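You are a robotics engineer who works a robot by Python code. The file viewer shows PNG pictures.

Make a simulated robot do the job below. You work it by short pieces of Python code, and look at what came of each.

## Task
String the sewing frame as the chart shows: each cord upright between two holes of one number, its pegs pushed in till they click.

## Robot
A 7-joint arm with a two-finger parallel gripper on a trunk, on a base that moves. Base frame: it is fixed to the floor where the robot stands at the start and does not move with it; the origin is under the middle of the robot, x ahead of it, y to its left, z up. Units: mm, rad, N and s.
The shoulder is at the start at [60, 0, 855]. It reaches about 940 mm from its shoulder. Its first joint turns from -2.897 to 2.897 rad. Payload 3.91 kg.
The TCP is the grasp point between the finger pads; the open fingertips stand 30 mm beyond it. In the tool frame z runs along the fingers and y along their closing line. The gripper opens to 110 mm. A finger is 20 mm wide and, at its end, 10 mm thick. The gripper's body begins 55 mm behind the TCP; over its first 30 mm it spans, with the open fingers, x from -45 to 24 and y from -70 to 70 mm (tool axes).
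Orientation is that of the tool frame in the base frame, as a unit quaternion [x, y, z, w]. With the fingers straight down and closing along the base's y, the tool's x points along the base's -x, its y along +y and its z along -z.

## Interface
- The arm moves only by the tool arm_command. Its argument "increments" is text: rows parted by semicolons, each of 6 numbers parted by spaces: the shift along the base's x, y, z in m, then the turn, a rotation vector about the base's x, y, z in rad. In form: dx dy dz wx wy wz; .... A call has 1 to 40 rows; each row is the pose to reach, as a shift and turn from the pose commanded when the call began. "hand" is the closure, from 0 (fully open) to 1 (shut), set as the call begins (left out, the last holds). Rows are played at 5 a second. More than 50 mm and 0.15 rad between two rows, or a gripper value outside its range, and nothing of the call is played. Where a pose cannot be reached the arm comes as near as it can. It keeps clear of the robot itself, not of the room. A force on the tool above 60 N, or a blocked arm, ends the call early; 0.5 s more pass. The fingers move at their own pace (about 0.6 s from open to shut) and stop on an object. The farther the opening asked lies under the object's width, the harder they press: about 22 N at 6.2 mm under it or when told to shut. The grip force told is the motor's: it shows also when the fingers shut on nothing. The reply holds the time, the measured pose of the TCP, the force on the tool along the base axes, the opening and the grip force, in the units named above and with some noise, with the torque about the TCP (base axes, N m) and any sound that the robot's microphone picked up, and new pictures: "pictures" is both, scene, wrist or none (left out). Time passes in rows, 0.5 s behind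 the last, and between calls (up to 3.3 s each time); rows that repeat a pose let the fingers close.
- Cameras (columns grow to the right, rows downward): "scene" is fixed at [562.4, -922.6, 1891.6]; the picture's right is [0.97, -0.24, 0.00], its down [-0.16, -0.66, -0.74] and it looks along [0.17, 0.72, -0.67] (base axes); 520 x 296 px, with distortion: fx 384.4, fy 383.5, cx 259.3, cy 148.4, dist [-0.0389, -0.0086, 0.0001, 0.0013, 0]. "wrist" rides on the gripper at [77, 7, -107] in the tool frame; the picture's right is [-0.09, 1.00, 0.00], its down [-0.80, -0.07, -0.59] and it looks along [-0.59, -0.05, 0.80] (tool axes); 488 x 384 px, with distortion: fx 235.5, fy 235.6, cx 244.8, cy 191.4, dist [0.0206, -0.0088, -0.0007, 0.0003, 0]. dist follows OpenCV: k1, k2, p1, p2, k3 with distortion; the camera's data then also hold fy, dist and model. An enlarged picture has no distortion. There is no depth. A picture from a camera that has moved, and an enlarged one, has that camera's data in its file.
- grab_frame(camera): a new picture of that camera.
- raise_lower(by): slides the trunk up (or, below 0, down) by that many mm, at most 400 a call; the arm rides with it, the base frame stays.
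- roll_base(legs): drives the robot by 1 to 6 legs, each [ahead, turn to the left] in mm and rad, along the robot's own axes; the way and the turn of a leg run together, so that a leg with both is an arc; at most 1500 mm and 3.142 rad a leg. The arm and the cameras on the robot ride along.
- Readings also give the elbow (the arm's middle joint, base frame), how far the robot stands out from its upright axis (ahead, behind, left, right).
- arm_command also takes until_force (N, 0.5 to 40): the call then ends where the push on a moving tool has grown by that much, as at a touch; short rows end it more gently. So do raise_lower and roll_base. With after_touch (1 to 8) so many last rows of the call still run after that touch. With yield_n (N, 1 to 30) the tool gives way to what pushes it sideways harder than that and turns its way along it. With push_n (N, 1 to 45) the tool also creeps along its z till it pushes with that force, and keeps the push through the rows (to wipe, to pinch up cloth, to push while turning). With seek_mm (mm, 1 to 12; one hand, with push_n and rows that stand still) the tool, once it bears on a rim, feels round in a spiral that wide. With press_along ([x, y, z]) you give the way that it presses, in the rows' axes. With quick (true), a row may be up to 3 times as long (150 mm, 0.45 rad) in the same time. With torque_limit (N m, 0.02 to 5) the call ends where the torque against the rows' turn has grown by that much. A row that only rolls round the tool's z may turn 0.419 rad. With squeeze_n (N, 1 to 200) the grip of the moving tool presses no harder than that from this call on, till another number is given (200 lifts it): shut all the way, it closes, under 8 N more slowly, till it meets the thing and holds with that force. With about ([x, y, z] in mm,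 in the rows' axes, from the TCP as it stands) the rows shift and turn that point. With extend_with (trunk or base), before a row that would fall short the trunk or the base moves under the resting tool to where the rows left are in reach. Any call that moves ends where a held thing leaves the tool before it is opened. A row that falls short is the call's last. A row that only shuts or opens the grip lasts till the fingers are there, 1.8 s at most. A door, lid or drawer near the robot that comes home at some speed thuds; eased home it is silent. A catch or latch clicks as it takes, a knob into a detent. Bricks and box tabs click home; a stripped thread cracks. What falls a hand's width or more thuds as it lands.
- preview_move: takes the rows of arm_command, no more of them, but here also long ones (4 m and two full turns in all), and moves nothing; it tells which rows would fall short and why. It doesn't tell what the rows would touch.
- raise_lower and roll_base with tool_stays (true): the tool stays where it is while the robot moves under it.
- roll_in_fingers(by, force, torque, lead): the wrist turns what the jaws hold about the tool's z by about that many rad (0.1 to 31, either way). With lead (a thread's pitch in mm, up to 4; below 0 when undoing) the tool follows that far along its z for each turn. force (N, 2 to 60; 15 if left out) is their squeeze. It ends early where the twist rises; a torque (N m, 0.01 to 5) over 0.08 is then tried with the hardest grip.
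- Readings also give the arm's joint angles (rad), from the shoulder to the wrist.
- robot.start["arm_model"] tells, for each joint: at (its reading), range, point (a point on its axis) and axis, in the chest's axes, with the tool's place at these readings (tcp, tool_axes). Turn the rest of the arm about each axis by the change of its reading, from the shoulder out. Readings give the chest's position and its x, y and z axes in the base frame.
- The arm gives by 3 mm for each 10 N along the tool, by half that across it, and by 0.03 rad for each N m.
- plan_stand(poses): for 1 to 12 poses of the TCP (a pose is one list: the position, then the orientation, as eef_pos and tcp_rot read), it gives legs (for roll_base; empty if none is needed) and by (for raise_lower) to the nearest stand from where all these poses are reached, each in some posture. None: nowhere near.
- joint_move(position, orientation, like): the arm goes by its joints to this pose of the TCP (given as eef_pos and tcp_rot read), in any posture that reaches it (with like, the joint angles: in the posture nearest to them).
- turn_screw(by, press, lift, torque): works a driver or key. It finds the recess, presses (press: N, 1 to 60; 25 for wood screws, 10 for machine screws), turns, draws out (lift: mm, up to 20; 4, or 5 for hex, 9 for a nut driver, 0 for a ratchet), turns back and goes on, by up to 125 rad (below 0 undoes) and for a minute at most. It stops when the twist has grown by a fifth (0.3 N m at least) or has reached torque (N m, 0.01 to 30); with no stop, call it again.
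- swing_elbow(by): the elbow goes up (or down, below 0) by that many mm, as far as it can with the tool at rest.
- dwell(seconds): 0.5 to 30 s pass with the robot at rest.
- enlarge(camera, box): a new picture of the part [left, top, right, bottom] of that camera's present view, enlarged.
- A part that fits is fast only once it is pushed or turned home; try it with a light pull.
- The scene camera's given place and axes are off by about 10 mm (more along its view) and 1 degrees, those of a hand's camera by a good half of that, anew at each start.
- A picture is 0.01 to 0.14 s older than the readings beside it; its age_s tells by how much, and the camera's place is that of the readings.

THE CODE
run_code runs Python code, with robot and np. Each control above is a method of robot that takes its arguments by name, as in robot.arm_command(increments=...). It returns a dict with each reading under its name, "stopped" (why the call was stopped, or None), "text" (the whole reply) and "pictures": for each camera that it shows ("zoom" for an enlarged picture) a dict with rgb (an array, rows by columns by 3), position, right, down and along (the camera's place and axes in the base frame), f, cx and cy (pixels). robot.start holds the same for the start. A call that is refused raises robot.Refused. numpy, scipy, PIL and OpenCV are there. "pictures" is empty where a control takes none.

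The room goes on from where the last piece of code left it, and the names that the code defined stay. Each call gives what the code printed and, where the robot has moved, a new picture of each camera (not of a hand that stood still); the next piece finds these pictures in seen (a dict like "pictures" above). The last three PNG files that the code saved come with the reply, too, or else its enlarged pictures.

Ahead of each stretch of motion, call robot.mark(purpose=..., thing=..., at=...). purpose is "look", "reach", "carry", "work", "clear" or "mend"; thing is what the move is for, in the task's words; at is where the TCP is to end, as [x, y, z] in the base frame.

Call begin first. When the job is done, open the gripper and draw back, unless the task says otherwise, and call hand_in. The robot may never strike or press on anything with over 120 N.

Request:
begin()

```text
The code runs in /workdir/runs/start0.
clock: 0.0
eef_pos: [387.9, -134.9, 888.3]
tcp_rot: [0.0, 1.0, 0.0, 0.0]
ft_force: [0.3, -0.4, -0.4]
ft_torque: [-0.03, 0.01, -0.03]
gripper_width: 109.9
grasp_force: 0.2
joint angles: [0.389, -0.01, 0.0, 2.105, 0.0, 1.049, -0.389]
elbow: [90.6, -11.9, 1235.1]
trunk travel left (down, up): [-300.0, 310.0]
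robot x, y, heading: [-0.3, -3.1, 0.003]
stands out: [443.0, 250.0, 258.0, 258.0]
chest position: [-0.2, -0.9, 854.8]
chest axes: [[1.0, 0.0, 0.0], [0.0, 1.0, 0.0], [0.0, 0.0, 1.0]]
at 0 s; pictures: scene, wrist
```

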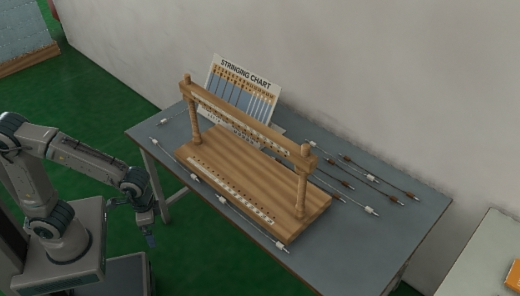

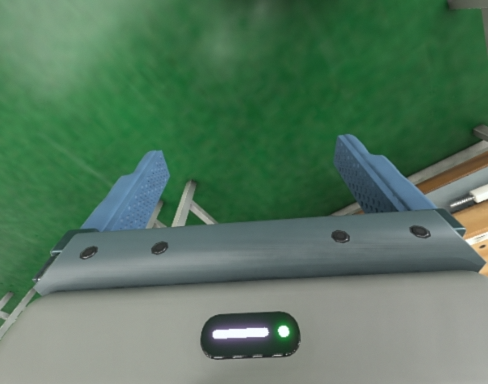

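```python
from PIL import Image
import json
def sv(p,name,scale=1):
    im=Image.fromarray(np.asarray(p['rgb']).astype(np.uint8))
    if scale!=1: im=im.resize((int(im.width*scale),int(im.height*scale)),Image.LANCZOS)
    im.save(name)
print({k:v for k,v in robot.start.items() if k not in('pictures',)})
for k,p in robot.start['pictures'].items():
    print(k,{a:b for a,b in p.items() if a!='rgb'})
r=robot.enlarge(camera='scene',box=[110,30,460,290]); sv(r['pictures']['zoom'],'a.png',2)
print(r['pictures']['zoom']['rgb'].shape)
r=robot.enlarge(camera='scene',box=[190,45,300,150]); sv(r['pictures']['zoom'],'b.png',2)
print({a:b for a,b in r['pictures']['zoom'].items() if a!='rgb'})
```

```text
{'stopped': None, 'text': 'clock: 0.0\neef_pos: [387.9, -134.9, 888.3]\ntcp_rot: [0.0, 1.0, 0.0, 0.0]\nft_force: [0.3, -0.4, -0.4]\nft_torque: [-0.03, 0.01, -0.03]\ngripper_width: 109.9\ngrasp_force: 0.2\njoint angles: [0.389, -0.01, 0.0, 2.105, 0.0, 1.049, -0.389]\nelbow: [90.6, -11.9, 1235.1]\ntrunk travel left (down, up): [-300.0, 310.0]\nrobot x, y, heading: [-0.3, -3.1, 0.003]\nstands out: [443.0, 250.0, 258.0, 258.0]\nchest position: [-0.2, -0.9, 854.8]\nchest axes: [[1.0, 0.0, 0.0], [0.0, 1.0, 0.0], [0.0, 0.0, 1.0]]', 'clock': 0.0, 'eef_pos': [387.9, -134.9, 888.3], 'tcp_rot': [0.0, 1.0, 0.0, 0.0], 'ft_force': [0.3, -0.4, -0.4], 'ft_torque': [-0.03, 0.01, -0.03], 'gripper_width': 109.9, 'grasp_force': 0.2, 'joint angles': [0.389, -0.01, 0.0, 2.105, 0.0, 1.049, -0.389], 'elbow': [90.6, -11.9, 1235.1], 'trunk travel left (down, up)': [-300.0, 310.0], 'robot x, y, heading': [-0.3, -3.1, 0.003], 'stands out': [443.0, 250.0, 258.0, 258.0], 'chest position': [-0.2, -0.9, 854.8], 'chest axes': [[1.0, 0.0, 0.0], [0.0, 1.0, 0.0], [0.0, 0.0, 1.0]], 'arm_model': {'at': [0.38956, -0.01117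, -0.00035, 2.10452, -0.00017, 1.04824, -0.39008], 'range': [[-2.86234, 2.86234], [-1.46608, 2.05949], [-2.56563, 2.56563], [0.03491, 2.56563], [-2.86234, 2.86234], [-2.00713, 2.00713], [-3.00197, 3.00197]], 'point': [[60.0, 0.0, -159.9], [60.0, 0.0, 0.1], [58.8, 0.4, 114.1], [91.0, -12.8, 380.5], [198.2, -56.9, 357.3], [389.0, -135.3, 238.5], [389.0, -135.3, 168.5]], 'axis': [[0.0, 0.0, -1.0], [0.3798, 0.9251, 0.0], [-0.0104, 0.0042, 0.9999], [0.3802, 0.9249, 0.0], [0.8015, -0.3294, -0.4992], [0.3801, 0.9249, 0.0], [0.0, 0.0, -1.0]], 'slides': [False, False, False, False, False, False, False], 'tcp': [389.0, -135.3, 33.5], 'tool_axes': [[-1.0, -0.0001, 0.0], [-0.0001, 1.0, 0.0], [0.0, 0.0, -1.0]]}}
scene {'position': array([ 562.4, -922.6, 1891.6]), 'right': array([ 0.9719, -0.2353,  0.    ]), 'down': array([-0.1586, -0.6552, -0.7386]), 'along': array([ 0.1738,  0.7179, -0.6742]), 'f': 384.4, 'cx': 259.3, 'cy': 148.4, 'fy': 383.5, 'dist': array([-0.0389, -0.0086,  0.0001,  0.0013,  0.    ]), 'model': 'radial', 'age_s': 0.112}
wrist {'position': array([ 311. , -128. ,  994.9]), 'right': array([ 8.780e-02,  9.961e-01, -6.000e-04]), 'down': array([ 0.8011, -0.0703,  0.5943]), 'along': array([ 0.592 , -0.0526, -0.8041]), 'f': 235.5, 'cx': 244.8, 'cy': 191.4, 'fy': 235.6, 'dist': array([ 0.0206, -0.0088, -0.0007,  0.0003,  0.    ]), 'model': 'radial', 'age_s': 0.035}
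(295, 520, 3)
{'position': array([ 562.4, -922.6, 1891.6]), 'right': array([ 0.9719, -0.2353,  0.    ]), 'down': array([-0.1586, -0.6552, -0.7386]), 'along': array([ 0.1738,  0.7179, -0.6742]), 'f': 1073.7, 'cx': 300.2, 'cy': 290.8, 'age_s': 0.112}
at 0 s; pictures: a.png, b.png
```

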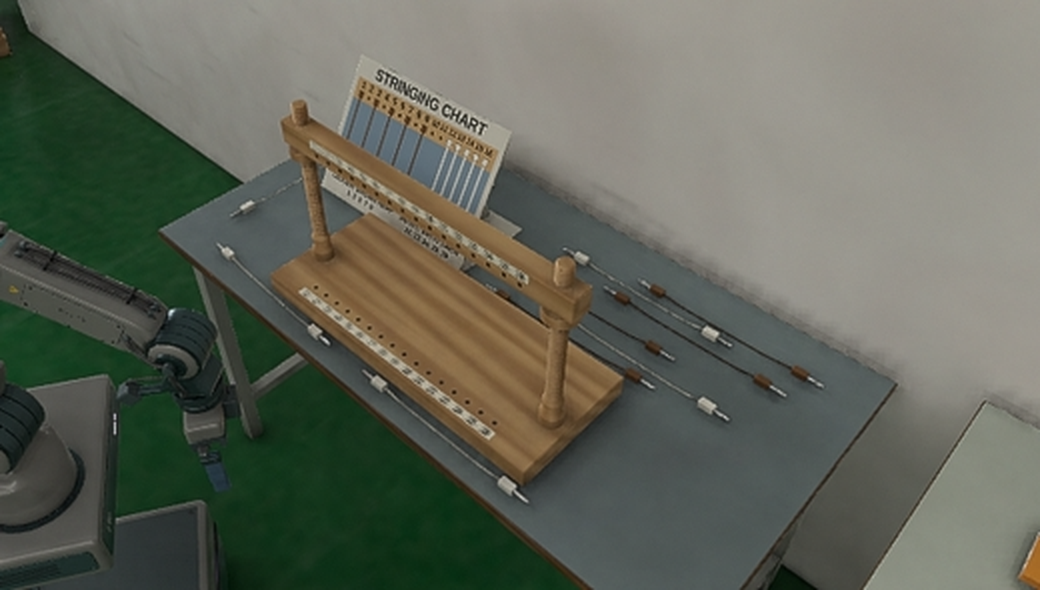

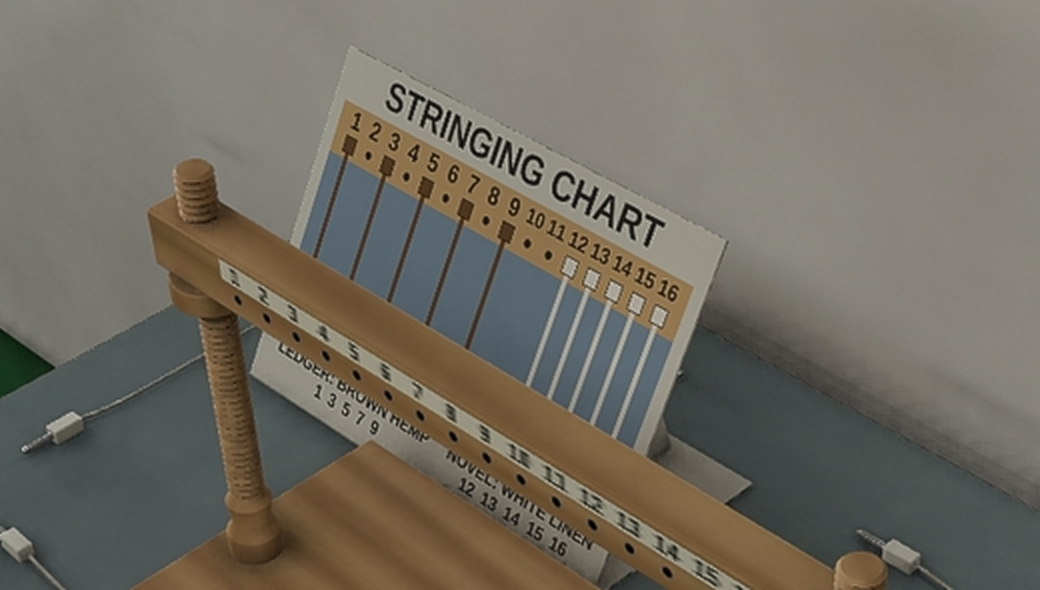

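```python
Z={}
def zoom(name,box,cam='scene',scale=2):
    r=robot.enlarge(camera=cam,box=box); p=r['pictures']['zoom']; Z[name]=p
    sv(p,name+'.png',scale); print(name,p['rgb'].shape,{a:b for a,b in p.items() if a in('f','cx','cy')}); return p
zoom('s1',[295,130,435,225])
zoom('s2',[135,100,245,210])
zoom('s3',[200,170,340,265])
```

```text
s1 (295, 520, 3) {'f': 1182.2, 'cx': -67.6, 'cy': 57.0}
s2 (295, 520, 3) {'f': 1023.5, 'cx': 445.5, 'cy': 129.7}
s3 (295, 520, 3) {'f': 1185.3, 'cx': 226.9, 'cy': -66.9}
at 0 s; pictures: s1.png, s2.png, s3.png
```

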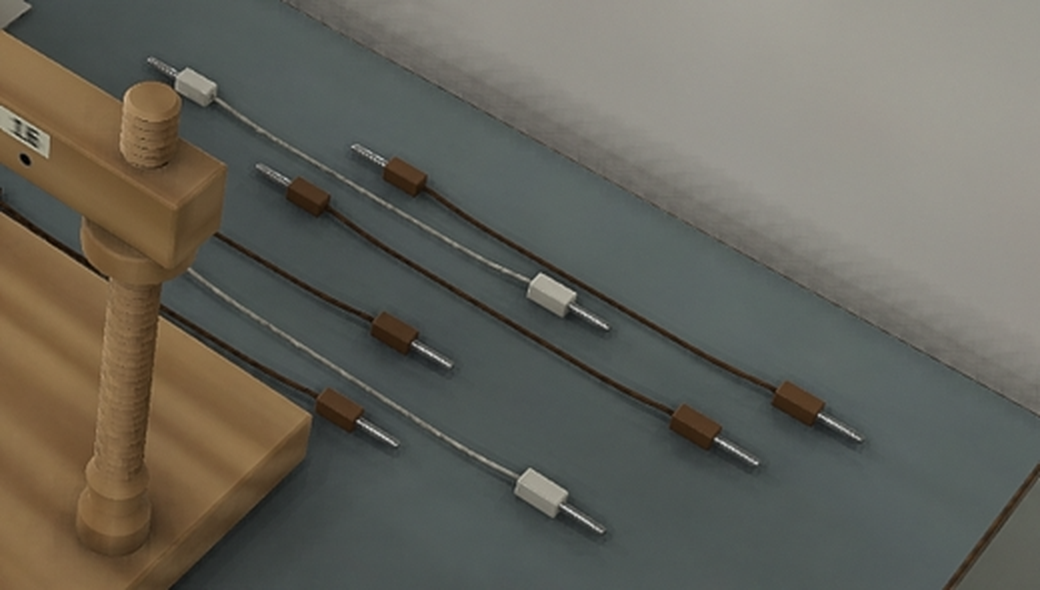

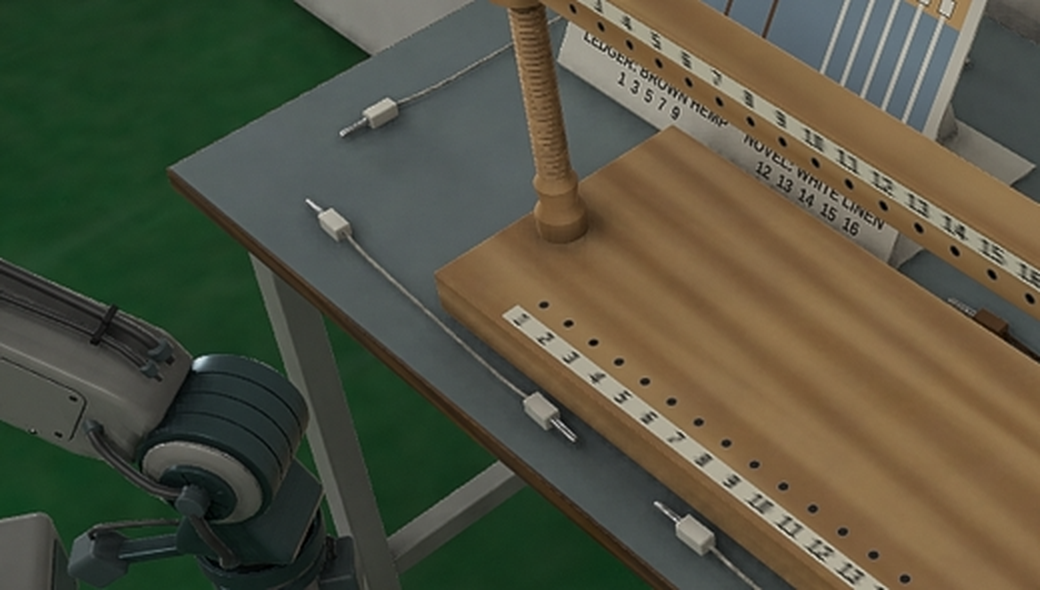

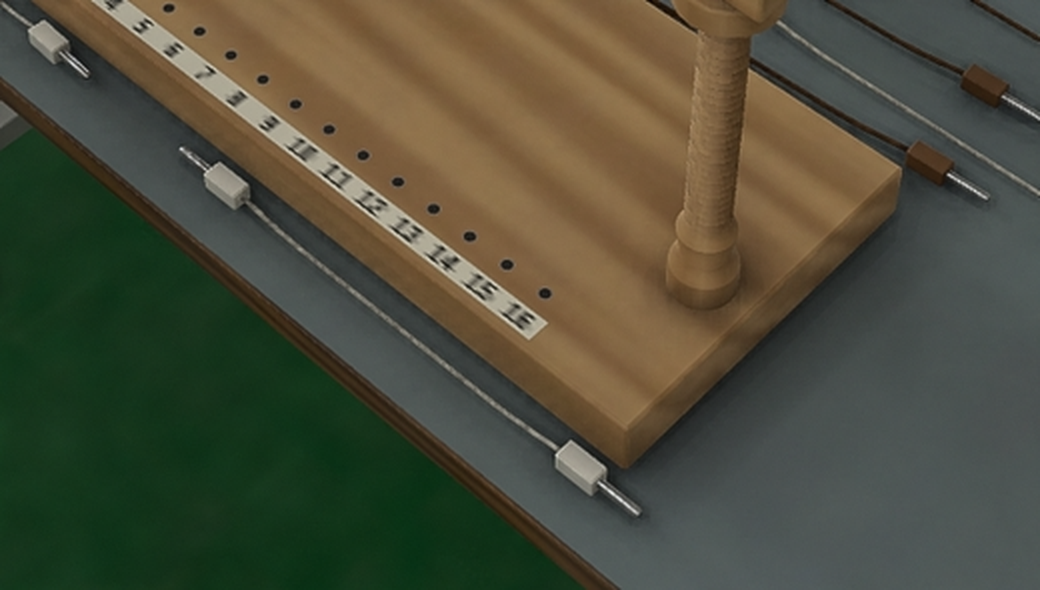

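```python
import cv2
def ray(p,u,v):
    f=p['f']; fy=p.get('fy',f)
    if 'dist' in p and p['dist'] is not None:
        K=np.array([[f,0,p['cx']],[0,fy,p['cy']],[0,0,1.]])
        x,y=cv2.undistortPoints(np.array([[[u,v]]],float),K,np.array(p['dist'],float))[0,0]
    else: x,y=(u-p['cx'])/f,(v-p['cy'])/fy
    d=x*np.array(p['right'])+y*np.array(p['down'])+np.array(p['along'])
    return np.array(p['position'],float),d/np.linalg.norm(d)
def onz(p,u,v,z):
    o,d=ray(p,u,v); return o+d*(z-o[2])/d[2]
def proj(p,X):
    X=np.atleast_2d(X)-p['position']; z=X@p['along']; x=X@p['right']/z; y=X@p['down']/z
    if 'dist' in p and p['dist'] is not None:
        k1,k2,p1,p2,k3=p['dist']; r2=x*x+y*y; s=1+k1*r2+k2*r2*r2+k3*r2**3
        x,y=x*s+2*p1*x*y+p2*(r2+2*x*x), y*s+p1*(r2+2*y*y)+2*p2*x*y
    return np.c_[x*p['f']+p['cx'],y*p.get('fy',p['f'])+p['cy']]
S0=robot.start['pictures']['scene']; W0=robot.start['pictures']['wrist']
for z in (700,750,800):
    print(z,[np.round(onz(S0,u,v,z)) for u,v in [(124,131),(452,201),(286,245),(332,198)]])
zoom('s4',[250,100,336.7,149.3])
zoom('s5',[150,60,236.7,130])
zoom('w1',[400,130,488,260],'wrist')
```

```text
700 [array([259., 624., 700.]), array([1550., -143.,  700.]), array([ 841., -180.,  700.]), array([1084.,  -12.,  700.])]
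750 [array([271., 559., 750.]), array([1509., -176.,  750.]), array([ 829., -212.,  750.]), array([1063.,  -50.,  750.])]
800 [array([284., 494., 800.]), array([1467., -208.,  800.]), array([ 818., -243.,  800.]), array([1041.,  -88.,  800.])]
s4 (295, 520, 3) {'f': 2292.5, 'cx': 56.4, 'cy': 289.8}
s5 (295, 520, 3) {'f': 1606.1, 'cx': 537.1, 'cy': 372.4}
w1 (385, 488, 3) {'f': 704.1, 'cx': -242.7, 'cy': 181.6}
at 0 s; pictures: s4.png, s5.png, w1.png
```

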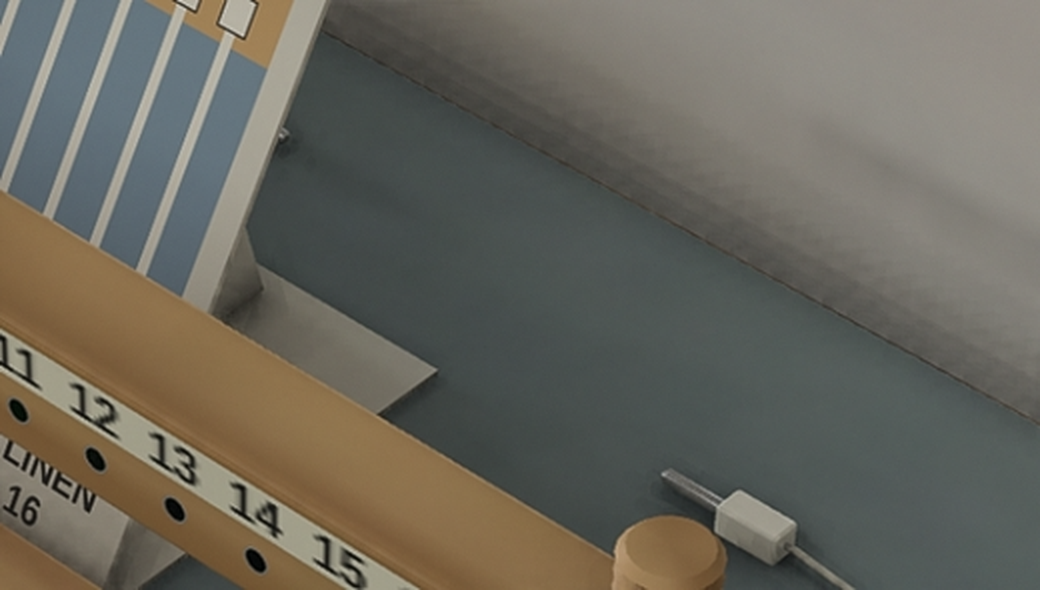

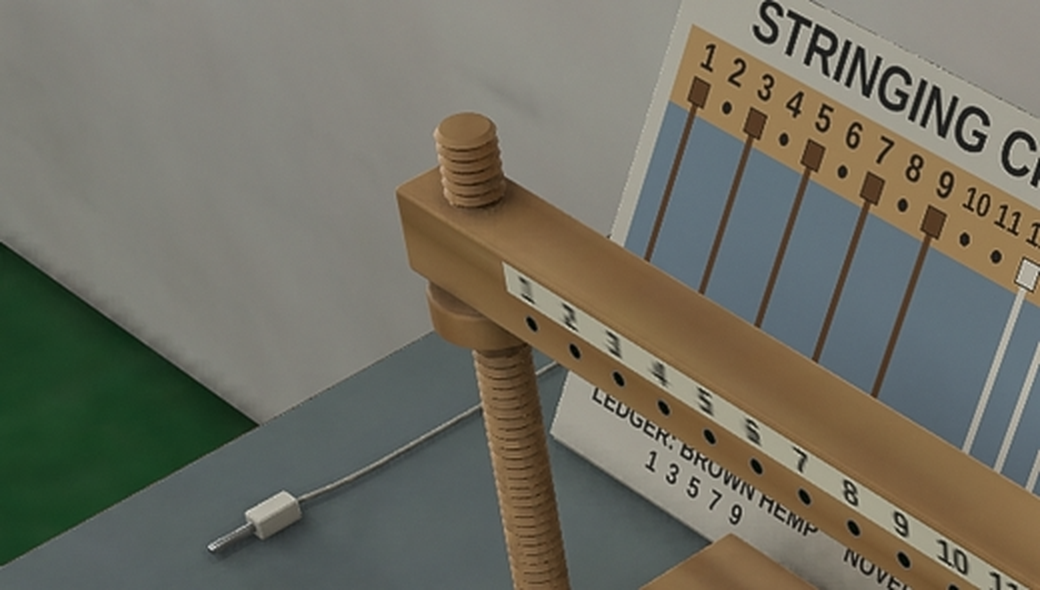

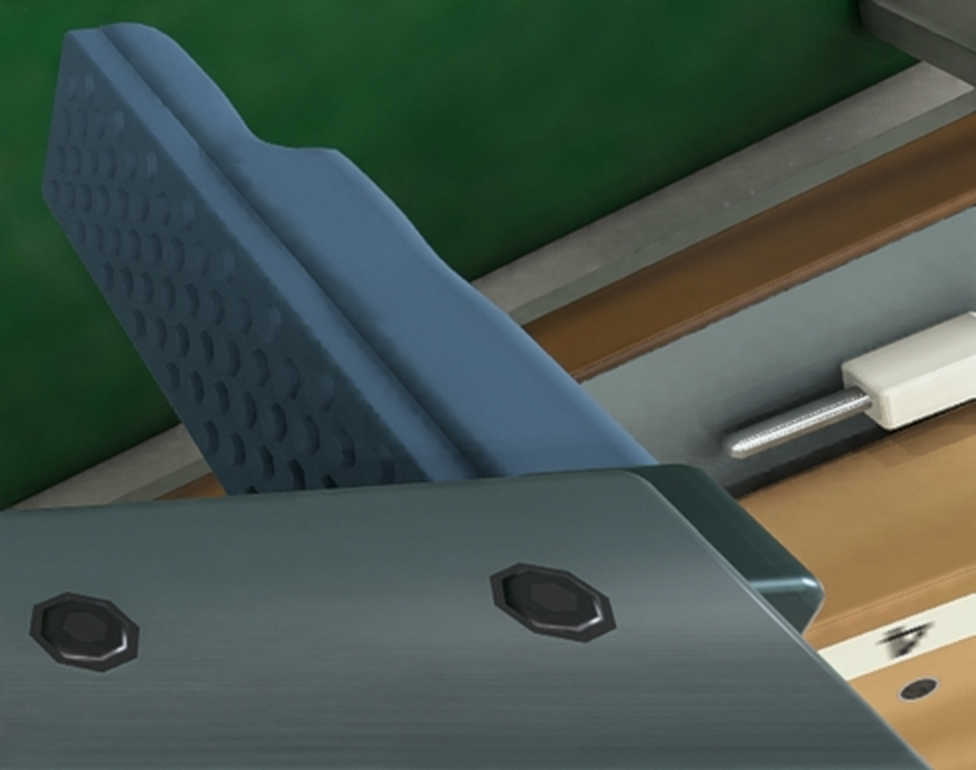

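```python
def tri(obs):
    A=np.zeros((3,3));b=np.zeros(3);R=[]
    for p,u,v in obs:
        o,d=ray(p,u,v);M=np.eye(3)-np.outer(d,d);A+=M;b+=M@o;R.append((o,M))
    X=np.linalg.solve(A,b); return X,[round(float(np.linalg.norm(M@(X-o))),1) for o,M in R]
def h(p,u,v,s=2): return (Z[p],(u+.5)/s-.5,(v+.5)/s-.5)
print(tri([h('w1',730,447),h('s2',577,440)]))
print(tri([h('w1',918,690),h('s2',619,362)]))
# base holes
b2=[(543,305),(568,323),(593,343),(619,362),(645,381),(671,401),(698,422),(726,443),(754,465),(783,486),(813,508),(843,531),(874,555),(905,579)]
b3=[(169,8),(199,31),(231,55),(263,79),(296,104),(329,129),(363,156),(398,182),(433,209),(470,236),(507,265),(545,294)]
for z in (760,780,800,820):
    P=np.array([onz(*h('s2',*q),z) for q in b2]); Q=np.array([onz(*h('s3',*q),z) for q in b3])
    print(z,P[0].round(1),P[3].round(1),P[-1].round(1),Q[-3].round(1),Q[-1].round(1),np.linalg.norm(Q[-1]-P[0])/15)
```

```text
(array([579.75652244, 179.87050027, 710.2905401 ]), [7.6, 7.6])
(array([621.71808708, 209.75842346, 758.82267103]), [6.6, 6.6])
760 [570.3 295.9 760. ] [620.5 217.8 760. ] [785.3 -42.1 760. ] [785.4 -41.9 760. ] [818.1 -94.5 760. ] 30.8270828730327
780 [570.2 274.4 780. ] [619.5 197.6 780. ] [781.4 -57.6 780. ] [781.4 -57.5 780. ] [ 813.5 -109.1  780. ] 30.28224224254431
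800 [570.1 252.9 800. ] [618.4 177.4 800. ] [777.4 -73.2 800. ] [777.5 -73.  800. ] [ 809.  -123.8  800. ] 29.737401612055926
820 [569.9 231.3 820. ] [617.4 157.3 820. ] [773.5 -88.8 820. ] [773.6 -88.6 820. ] [ 804.5 -138.4  820. ] 29.192560981567546
at 0 s; pictures: none, as the robot has not moved
```

```python
zoom('t1',[180,75,266.7,124.3])
zoom('t2',[235,110,321.7,159.3+8])
zoom('t3',[180,150,266.7,199.3+8])
```

```text
t1 (295, 520, 3) {'f': 2284.8, 'cx': 474.6, 'cy': 438.9}
t2 (295, 520, 3) {'f': 1972.6, 'cx': 162.0, 'cy': 197.8}
t3 (295, 520, 3) {'f': 1969.7, 'cx': 445.0, 'cy': -8.2}
at 0 s; pictures: t1.png, t2.png, t3.png
```

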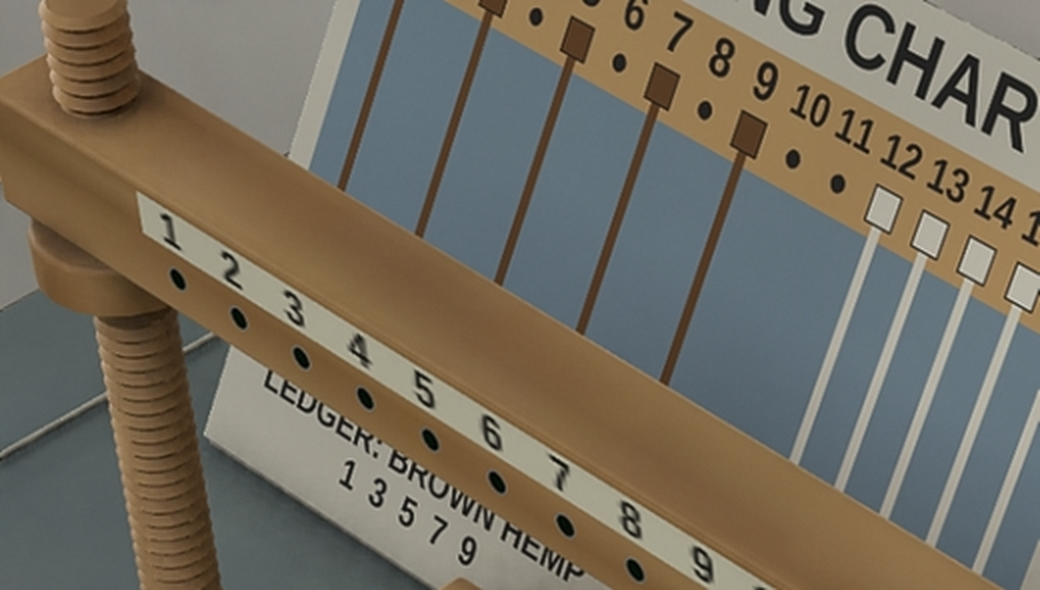

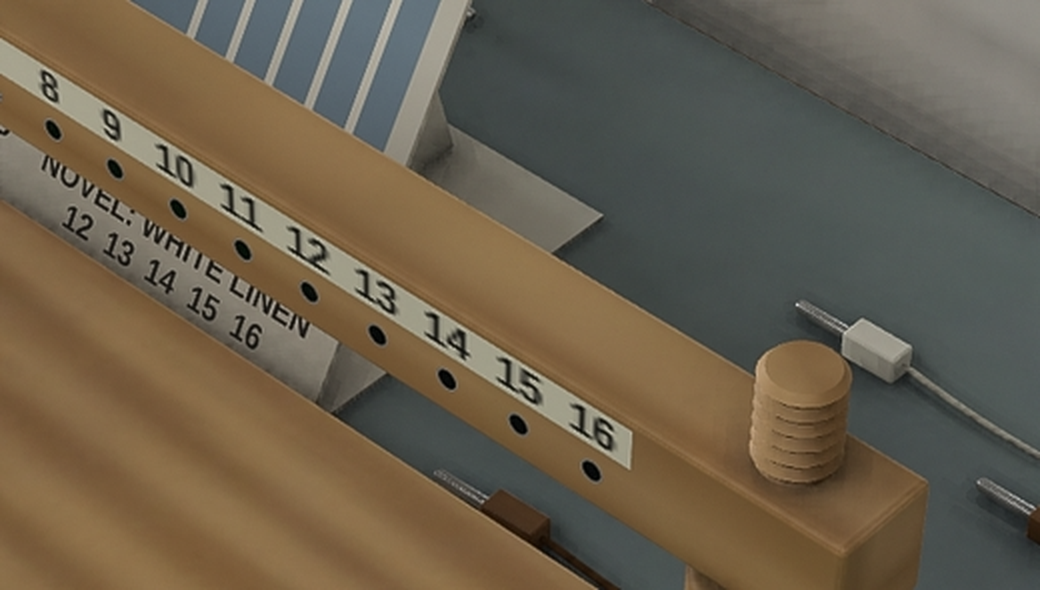

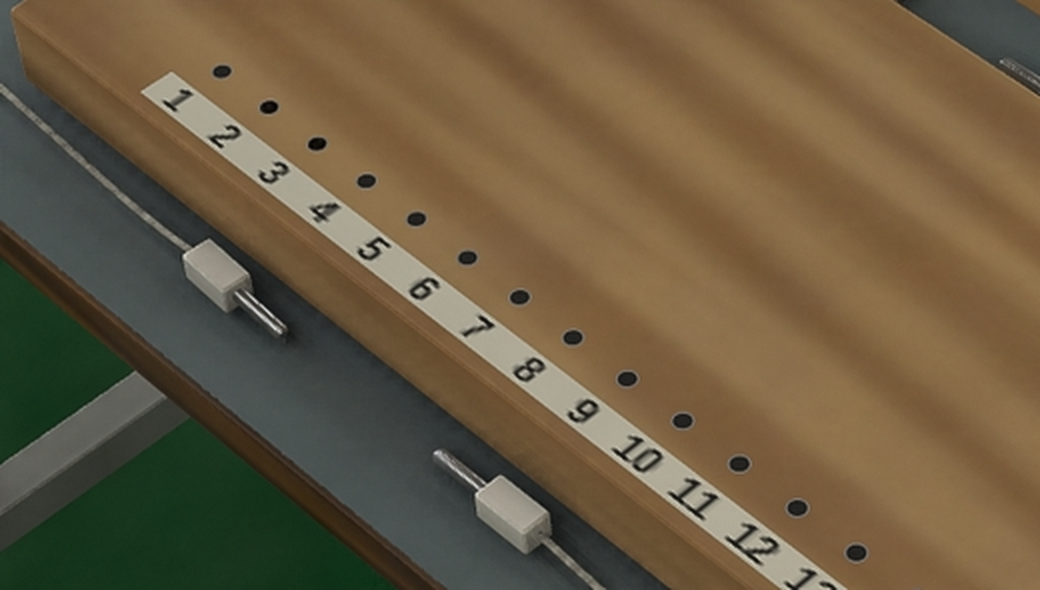

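```python
from scipy.optimize import least_squares
from scipy.spatial.transform import Rotation as Rot
np.set_printoptions(suppress=True,precision=2,linewidth=160)
def blob(p,u,v,r=7,dark=True):
    g=np.asarray(p['rgb']).astype(float)[...,0]
    for it in range(2):
        u0,v0=int(round(u)),int(round(v))
        w=g[max(0,v0-r):v0+r+1,max(0,u0-r):u0+r+1]
        lo,hi=w.min(),np.percentile(w,80)
        m=np.clip(((lo+hi)/2-w)/(hi-lo)*4+.5,0,1)
        yy,xx=np.mgrid[max(0,v0-r):max(0,v0-r)+w.shape[0],max(0,u0-r):max(0,u0-r)+w.shape[1]]
        m*=((xx-u)**2+(yy-v)**2<r*r)
        u,v=(m*xx).sum()/m.sum(),(m*yy).sum()/m.sum()
    return u,v
obsS=[]
for i,q in enumerate([(178,279),(238,318),(301,358),(365,398),(430,440),(497,482),(566,526),(636,570)]): obsS.append(('T',i+1,Z['t1'],*blob(*h('t1',*q))))
for i,q in enumerate([(53,130),(115,169),(178,209),(243,250),(309,292),(377,335),(447,379),(518,424),(591,471)]): obsS.append(('T',i+8,Z['t2'],*blob(*h('t2',*q))))
for i,q in enumerate([(221,71),(269,107),(317,144),(366,181),(416,219),(467,258),(519,297),(573,338),(627,379),(682,421),(739,464),(797,508),(856,553)]): obsS.append(('B',i+1,Z['t3'],*blob(*h('t3',*q))))
for i,q in enumerate(b3[1:]): obsS.append(('B',i+6,Z['s3'],*blob(*h('s3',*q),r=5)))
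def hole(F,k,n):
    x,y,z,yaw,d,H,pitch=F
    f=np.array([np.cos(yaw),np.sin(yaw),0]); s=np.array([np.sin(yaw),-np.cos(yaw),0])
    P=np.array([x,y,z])+s*pitch*(n-8.5)
    return P+(f*d+np.array([0,0,H]) if k=='T' else 0)
def adj(p,w,t=np.zeros(3)):
    q=dict(p);R=Rot.from_rotvec(w).as_matrix()
    for k in('right','down','along'): q[k]=R@np.array(p[k])
    q['position']=np.array(p['position'])+t; return q
def res(x):
    F=list(x[:6])+[30.]
    r=[]
    for k,n,p,u,v in obsS: r+=list((proj(adj(p,x[6:9]),hole(F,k,n))[0]-[u,v])/0.2)
    return np.r_[r,x[6:9]/0.012]
s=least_squares(res,[690,90,780,0.56,40,230,0,0,0]); print(s.x, s.x[3],s.x[6:]*57.3, np.std(s.fun)*0.2)
F=list(s.x[:6])+[30.]; wS=s.x[6:9]
def toF(P):
    yaw=F[3]; f=np.array([np.cos(yaw),np.sin(yaw),0]); l=np.array([-np.sin(yaw),np.cos(yaw),0])
    D=np.array(P)-np.array(F[:3]); return np.array([D@f,D@l,D[2]])
def sp(name,u,v,dz):
    p,u,v=h(name,u,v); return toF(onz(adj(p,wS),u,v,F[2]+dz))
print('board corners',sp('s2',435,273,0),sp('s2',673,126,0),sp('s3',626,428,0),sp('s3',901,166,0))
for dz in(-25,-30,-35,-40): print(dz,sp('s3',624,467,dz),sp('s3',895,213,dz))
```

```text
[692.47  75.17 785.31   0.57  41.43 275.81  -0.    -0.    -0.  ] 0.5665684598005154 [-0.08 -0.05 -0.  ] 0.09149303078834642
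board corners [-36.66 316.05  -0.  ] [218.77 319.92  -0.  ] [ -36.91 -318.85   -0.  ] [ 221.01 -316.33   -0.  ]
-25 [ -43.18 -324.46  -25.  ] [ 207.58 -325.55  -25.  ]
-30 [ -40.52 -322.49  -30.  ] [ 211.35 -323.57  -30.  ]
-35 [ -37.86 -320.51  -35.  ] [ 215.12 -321.6   -35.  ]
-40 [ -35.2  -318.53  -40.  ] [ 218.89 -319.63  -40.  ]
at 0 s; pictures: none, as the robot has not moved
```

```python
dz=-30
def L(name,pts,dz=dz):
    P=np.array([sp(name,u,v,dz) for u,v in pts]); return P
cords={
'Wa':('s1',[(149,61),(178,77),(214,96),(529,283),(573,306),(610,328)]),
'Ba':('s1',[(352,148),(386,166),(425,187),(776,390),(820,415),(863,440)]),
'Bb':('s1',[(257,167),(290,187),(328,208),(673,412),(717,439),(759,465)]),
'Bc':('s1',[(374,320),(414,344),(453,367)]),
'Wb':('s1',[(518,478),(563,505),(605,532)]),
'Bd':('s1',[(319,397),(359,422),(399,445)]),
'Bd2':('t2',[(436,473),(488,501),(545,535)]),
'Wc':('s2',[(307,201),(322,214),(348,236),(529,398),(555,421),(577,441)]),
'Wd':('s3',[(181,149),(209,170),(246,201),(560,451),(600,484),(640,515)]),
'We':('s5',[(209,549),(250,525),(296,502),(480,408),(555,365)]),
}
for k,(n,pts) in cords.items():
    P=L(n,pts); print(k,P[:,:2].round(0).tolist(),np.linalg.norm(np.diff(P,axis=0),axis=1).round(1))
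print('hidden tip',sp('s4',287,135,dz))
def sp0(u,v,dz): return toF(onz(adj(S0,wS),u,v,F[2]+dz))
print('table',sp('s2',167,169,-38),sp0(452,201,-38),sp('s3',620,590,-38),sp('s4',325,32,-38))
print('chart foot',sp('s5',553,432,-38),sp('t2',330,412,-38),sp('t2',604,216,-38),sp('t2',450,124,-38))
print('posts',sp('s3',703,283,0),sp('s2',562,225,0))
def atf(name,u,v,ff):
    p,u,v=h(name,u,v); o,d=ray(adj(p,wS),u,v); a=toF(o); b=toF(o+d)-a; return a+b*(ff-a[0])/b[0]
print('bar',atf('s1',176,208,41.4),atf('s1',173,264,41.4),atf('s5',397,190,41.4),atf('s5',411,268,41.4))
for zz in (300,305,310): print(sp('s1',176,208,zz),sp('s1',225,162,zz))
print('posttop',atf('s1',152,101,63),atf('s5',465,128,63))
Z['b']=robot.enlarge(camera='scene',box=[190,45,300,150])['pictures']['zoom']
for ff in (300,330,360,390): print(ff,atf('b',352,46,ff),atf('b',728,240,ff))
```

```text
Wa [[436.0, -20.0], [437.0, -47.0], [438.0, -78.0], [436.0, -341.0], [438.0, -373.0], [438.0, -401.0]] [ 26.2  31.5 263.4  32.1  27.6]
Ba [[462.0, -181.0], [464.0, -209.0], [465.0, -240.0], [464.0, -504.0], [464.0, -534.0], [464.0, -563.0]] [ 27.7  31.4 264.1  29.9  28.8]
Bb [[400.0, -145.0], [400.0, -173.0], [401.0, -204.0], [403.0, -467.0], [402.0, -497.0], [401.0, -526.0]] [ 28.4  31.  262.5  30.8  28.9]
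Bc [[337.0, -287.0], [338.0, -317.0], [339.0, -347.0]] [30.7 29.1]
Wb [[290.0, -426.0], [291.0, -456.0], [291.0, -485.0]] [30.9 28.9]
Bd [[259.0, -300.0], [259.0, -330.0], [261.0, -358.0]] [30.  28.6]
Bd2 [[248.0, 22.0], [251.0, -5.0], [252.0, -35.0]] [27.1 30.4]
Wc [[-41.0, 497.0], [-42.0, 473.0], [-43.0, 434.0], [-55.0, 179.0], [-57.0, 146.0], [-58.0, 119.0]] [ 23.3  39.  255.2  33.1  27.9]
Wd [[-58.0, 30.0], [-58.0, 4.0], [-58.0, -31.0], [-58.0, -290.0], [-58.0, -320.0], [-57.0, -349.0]] [ 25.5  34.9 259.3  30.2  28.7]
We [[30.0, 551.0], [59.0, 553.0], [89.0, 551.0], [219.0, 547.0], [277.0, 549.0]] [ 28.7  30.7 129.2  58.5]
hidden tip [494.71 225.11 -30.  ]
table [-96.98 629.05 -38.  ] [ 556.62 -651.38  -38.  ] [ -95.68 -367.96  -38.  ] [567.66 269.41 -38.  ]
chart foot [239.78 506.28 -38.  ] [250.8   85.92 -38.  ] [431.14  87.39 -38.  ] [431.84 182.61 -38.  ]
posts [  69.06 -286.13   -0.  ] [ 70.16 288.34  -0.  ]
bar [  41.4  -319.4   305.71] [  41.4  -321.76  268.67] [ 41.4  316.49 305.14] [ 41.4  315.54 263.21]
[  46.3  -316.17  300.  ] [  88.57 -313.45  300.  ]
[  42.01 -319.    305.  ] [  84.02 -316.29  305.  ]
[  37.72 -321.82  310.  ] [  79.47 -319.13  310.  ]
posttop [  63.   -283.77  338.65] [ 63.   287.12 340.69]
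300 [300.   402.77 295.89] [300.    17.71 296.03]
330 [330.   440.06 270.17] [330.    42.78 270.32]
360 [360.   477.34 244.45] [360.    67.84 244.6 ]
390 [390.   514.62 218.73] [390.    92.9  218.89]
at 0 s; pictures: 013_zoom.png
```

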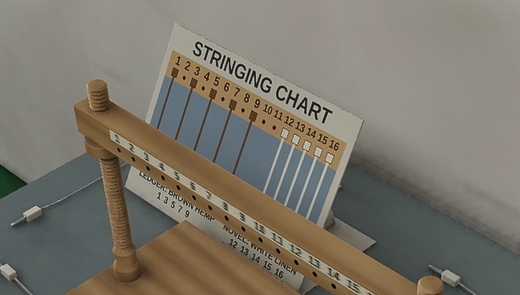

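```python
zoom('r1',[0,100,260,296])
zoom('r2',[340,170,520,296])
zoom('w2',[0,0,488,384],'wrist')
```

```text
r1 (295, 520, 3) {'f': 561.2, 'cx': 395.6, 'cy': 72.4}
r2 (295, 520, 3) {'f': 871.1, 'cx': -94.2, 'cy': -49.2}
w2 (385, 488, 3) {'f': 237.4, 'cx': 245.0, 'cy': 191.4}
at 0 s; pictures: r1.png, r2.png, w2.png
```

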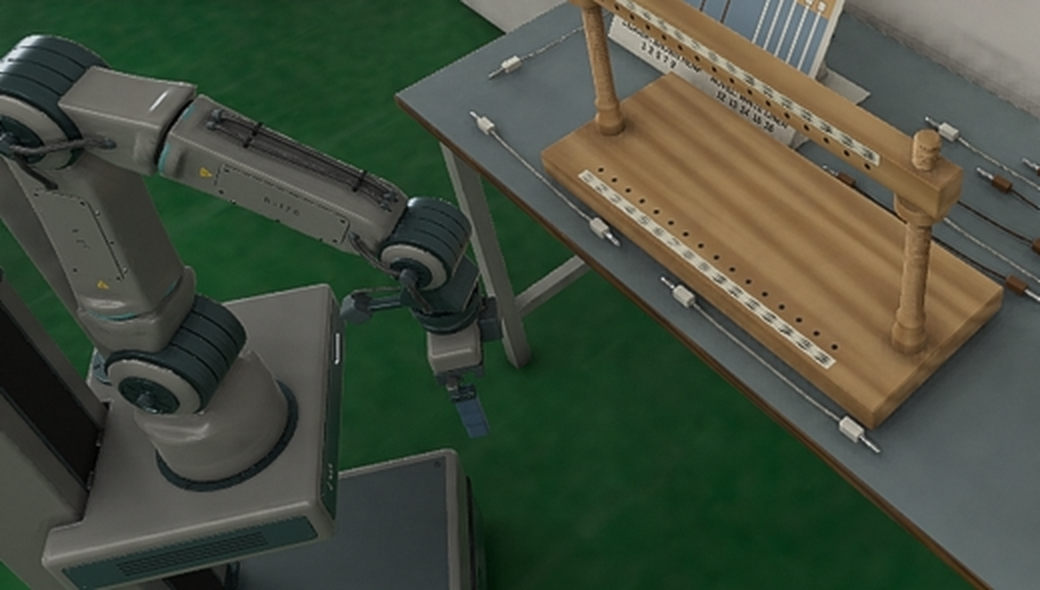

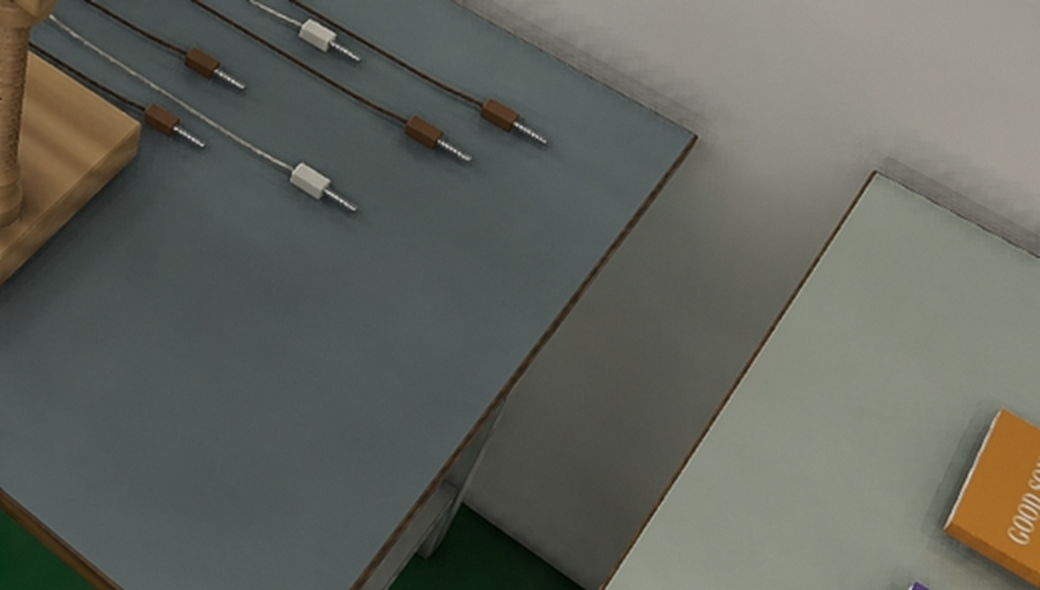

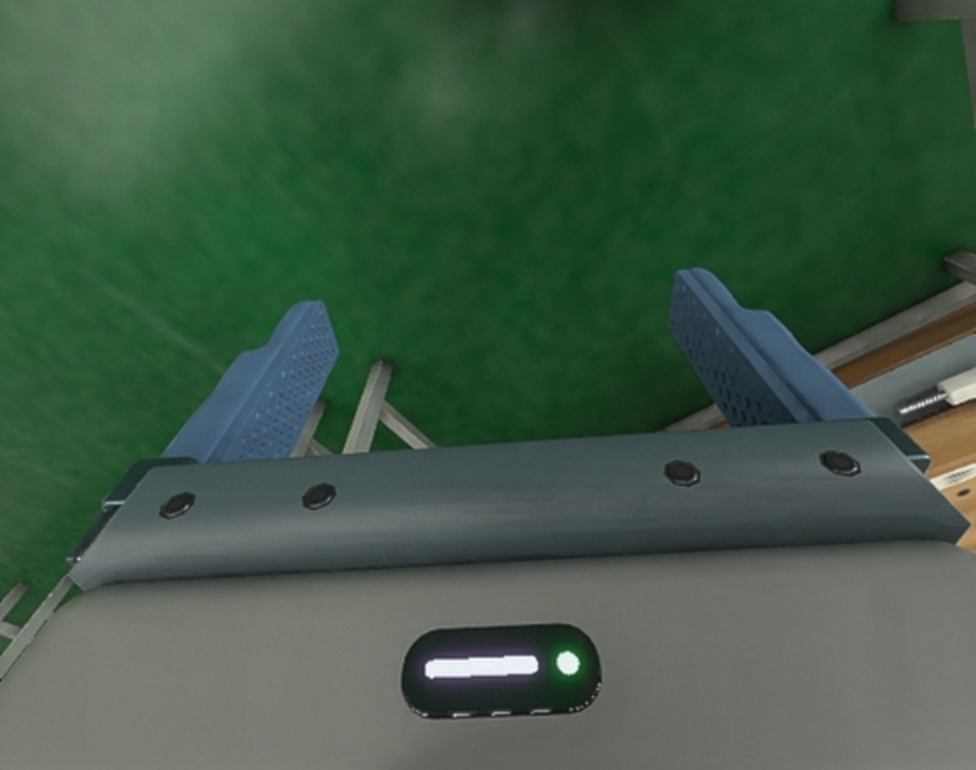

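```python
def sb(name,u,v,z):
    p,u,v=h(name,u,v); return onz(adj(p,wS),u,v,z)
print('chest',sb('r1',331,284,695),sb('r1',320,502,695),sb('r1',45,562,695),sb('r1',48,530,695))
for z in (600,620,640): print(z,sb('r1',333,538,z))
for z in (200,250,300,350): print('base',z,sb('r1',455,450,z))
print('leg foot',toF(sb('r1',517,366,0)), toF(sb('r2',428,556,0)))
print('table2',sp('r2',875,172,-38),sp('r2',600,590,-38))
print('robot in F',toF([0,0,0]))
Rt0=Rot.from_quat(robot.start['tcp_rot']).as_matrix(); P0=np.array(robot.start['eef_pos'])
def toolcam(p,P,R):
    q=dict(p); q['position']=R.T@(np.array(p['position'])-P)
    for k in('right','down','along'): q[k]=R.T@np.array(p[k])
    return q
cT=toolcam(Z['w2'],P0,Rt0); print({k:np.round(cT[k],4).tolist() for k in('position','right','down','along')})
print(proj(cT,[[10,55,30],[-10,55,30],[10,-55,30],[-10,-55,30],[10,65,30]])*2+.5)
zoom('f1',[320,125,420,225],'wrist'); zoom('f2',[85,140,185,240],'wrist')
zoom('r3',[110,165,196.7,255])
```

```text
chest [181.58 220.39 695.  ] [ 188.7  -124.16  695.  ] [-106.3  -129.14  695.  ] [-112.3   -87.87  695.  ]
600 [ 177.81 -115.49  600.  ]
620 [ 183.77 -127.99  620.  ]
640 [ 189.72 -140.49  640.  ]
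base 200 [253.34 254.44 200.  ]
base 250 [262.47 219.65 250.  ]
base 300 [271.61 184.86 300.  ]
base 350 [280.74 150.06 350.  ]
leg foot [ -30.37  600.51 -785.31] [ 537.51 -611.7  -785.31]
table2 [ 631.59 -773.14  -38.  ] [ 129.56 -771.56  -38.  ]
robot in F [-624.62  308.25 -785.31]
{'position': [76.9, 6.9, -106.6], 'right': [-0.0878, 0.9961, 0.0006], 'down': [-0.8011, -0.0703, -0.5943], 'along': [-0.592, -0.0526, 0.8041]}
[[664.59 283.21]
 [656.86 338.6 ]
 [317.3  311.05]
 [334.83 362.48]
 [697.52 280.57]]
f1 (385, 488, 3) {'f': 911.0, 'cx': -236.8, 'cy': 255.5}
f2 (385, 488, 3) {'f': 908.7, 'cx': 665.1, 'cy': 197.8}
r3 (295, 520, 3) {'f': 1242.9, 'cx': 605.4, 'cy': -53.9}
at 0 s; pictures: f1.png, f2.png, r3.png
```

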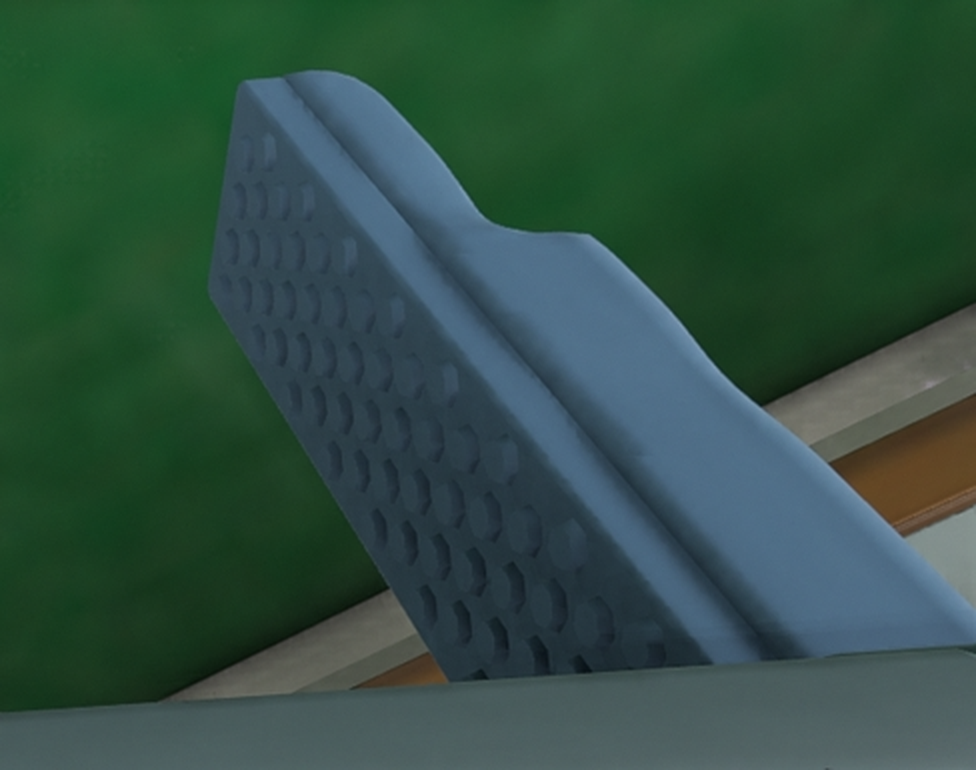

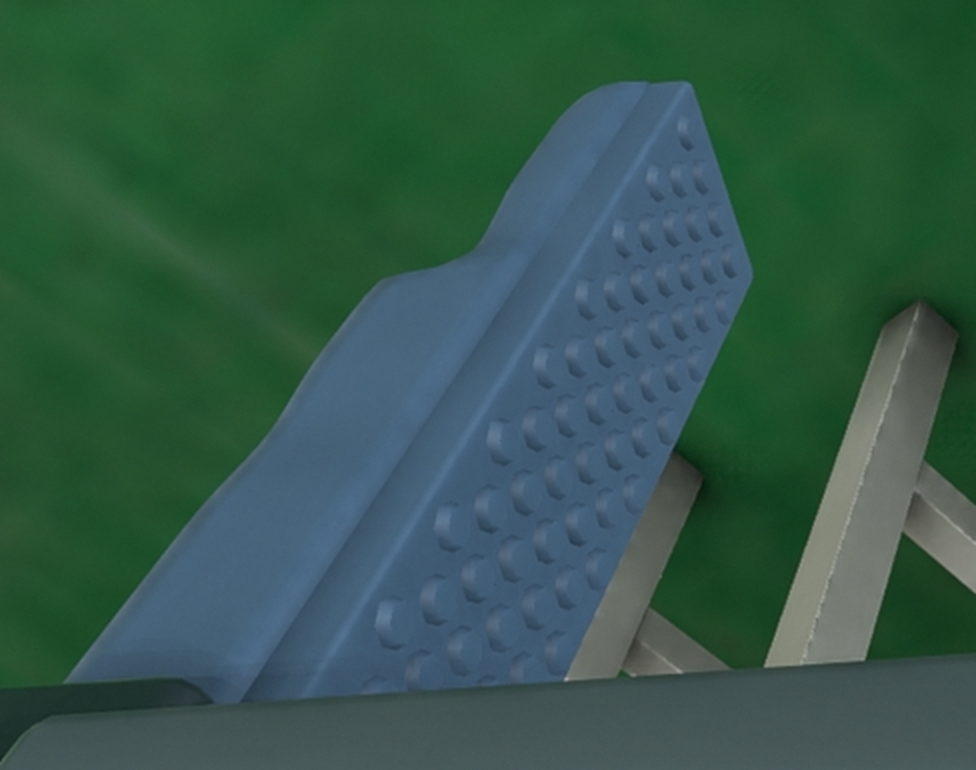

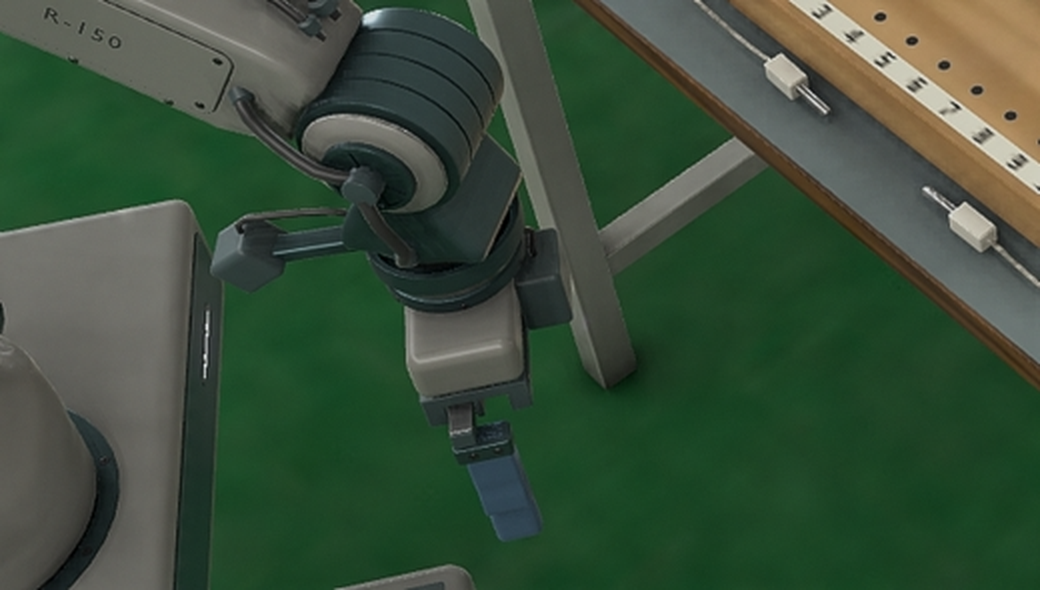

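```python
cW=toolcam(W0,P0,Rt0)
CAM0=dict(position=np.array([77.,7.,-107.]),right=cW['right'],down=cW['down'],along=cW['along'])
M=np.array([CAM0['right'],CAM0['down'],CAM0['along']]).T
U,_,Vt=np.linalg.svd(M); M=U@Vt; CAM0.update(right=M[:,0],down=M[:,1],along=M[:,2])
def tcam(p,c):
    q=dict(p); q.update(adj(CAM0,c[:3],c[3:6])); return q
fing=[('f1',243,79,[10,55,30]),('f1',208,293,[-10,55,30]),('f2',691,81,[10,-55,30]),('f2',752,275,[-10,-55,30])]
def rf(c):
    r=[]
    for n,u,v,X in fing:
        p,u,v=h(n,u,v); r+=list((proj(tcam(p,c),np.array(X,float))[0]-[u,v])/2)
    return np.r_[r,c[:3]/0.008,c[3:]/4]
s=least_squares(rf,np.zeros(6)); cc=s.x; print(cc[:3]*57.3,cc[3:],s.fun)
def onx(n,u,v,x):
    p,u,v=h(n,u,v); o,d=ray(tcam(p,cc),u,v); return o+d*(x-o[0])/d[0]
for q in [(243,79),(283,77),(350,75),(385,100),(485,218),(588,235),(720,370),(900,535),(970,610),(715,662)]: print(q,onx('f1',*q,10))
```

```text
[-0.01 -0.25  0.15] [-3.52 -3.    0.91] [-0.39 -0.53  0.01  0.87 -0.61 -1.17  1.02  1.   -0.03 -0.55  0.33 -0.88 -0.75  0.23]
(243, 79) [10.   54.99 29.59]
(283, 77) [10.   58.01 29.35]
(350, 75) [10.   62.95 28.69]
(385, 100) [10.   63.83 23.82]
(485, 218) [10.   63.41  4.73]
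(588, 235) [10.   68.69  1.41]
(720, 370) [ 10.    68.67 -15.25]
(900, 535) [ 10.    69.53 -31.3 ]
(970, 610) [ 10.    69.33 -37.33]
(715, 662) [ 10.    55.94 -39.8 ]
at 0 s; pictures: none, as the robot has not moved
```

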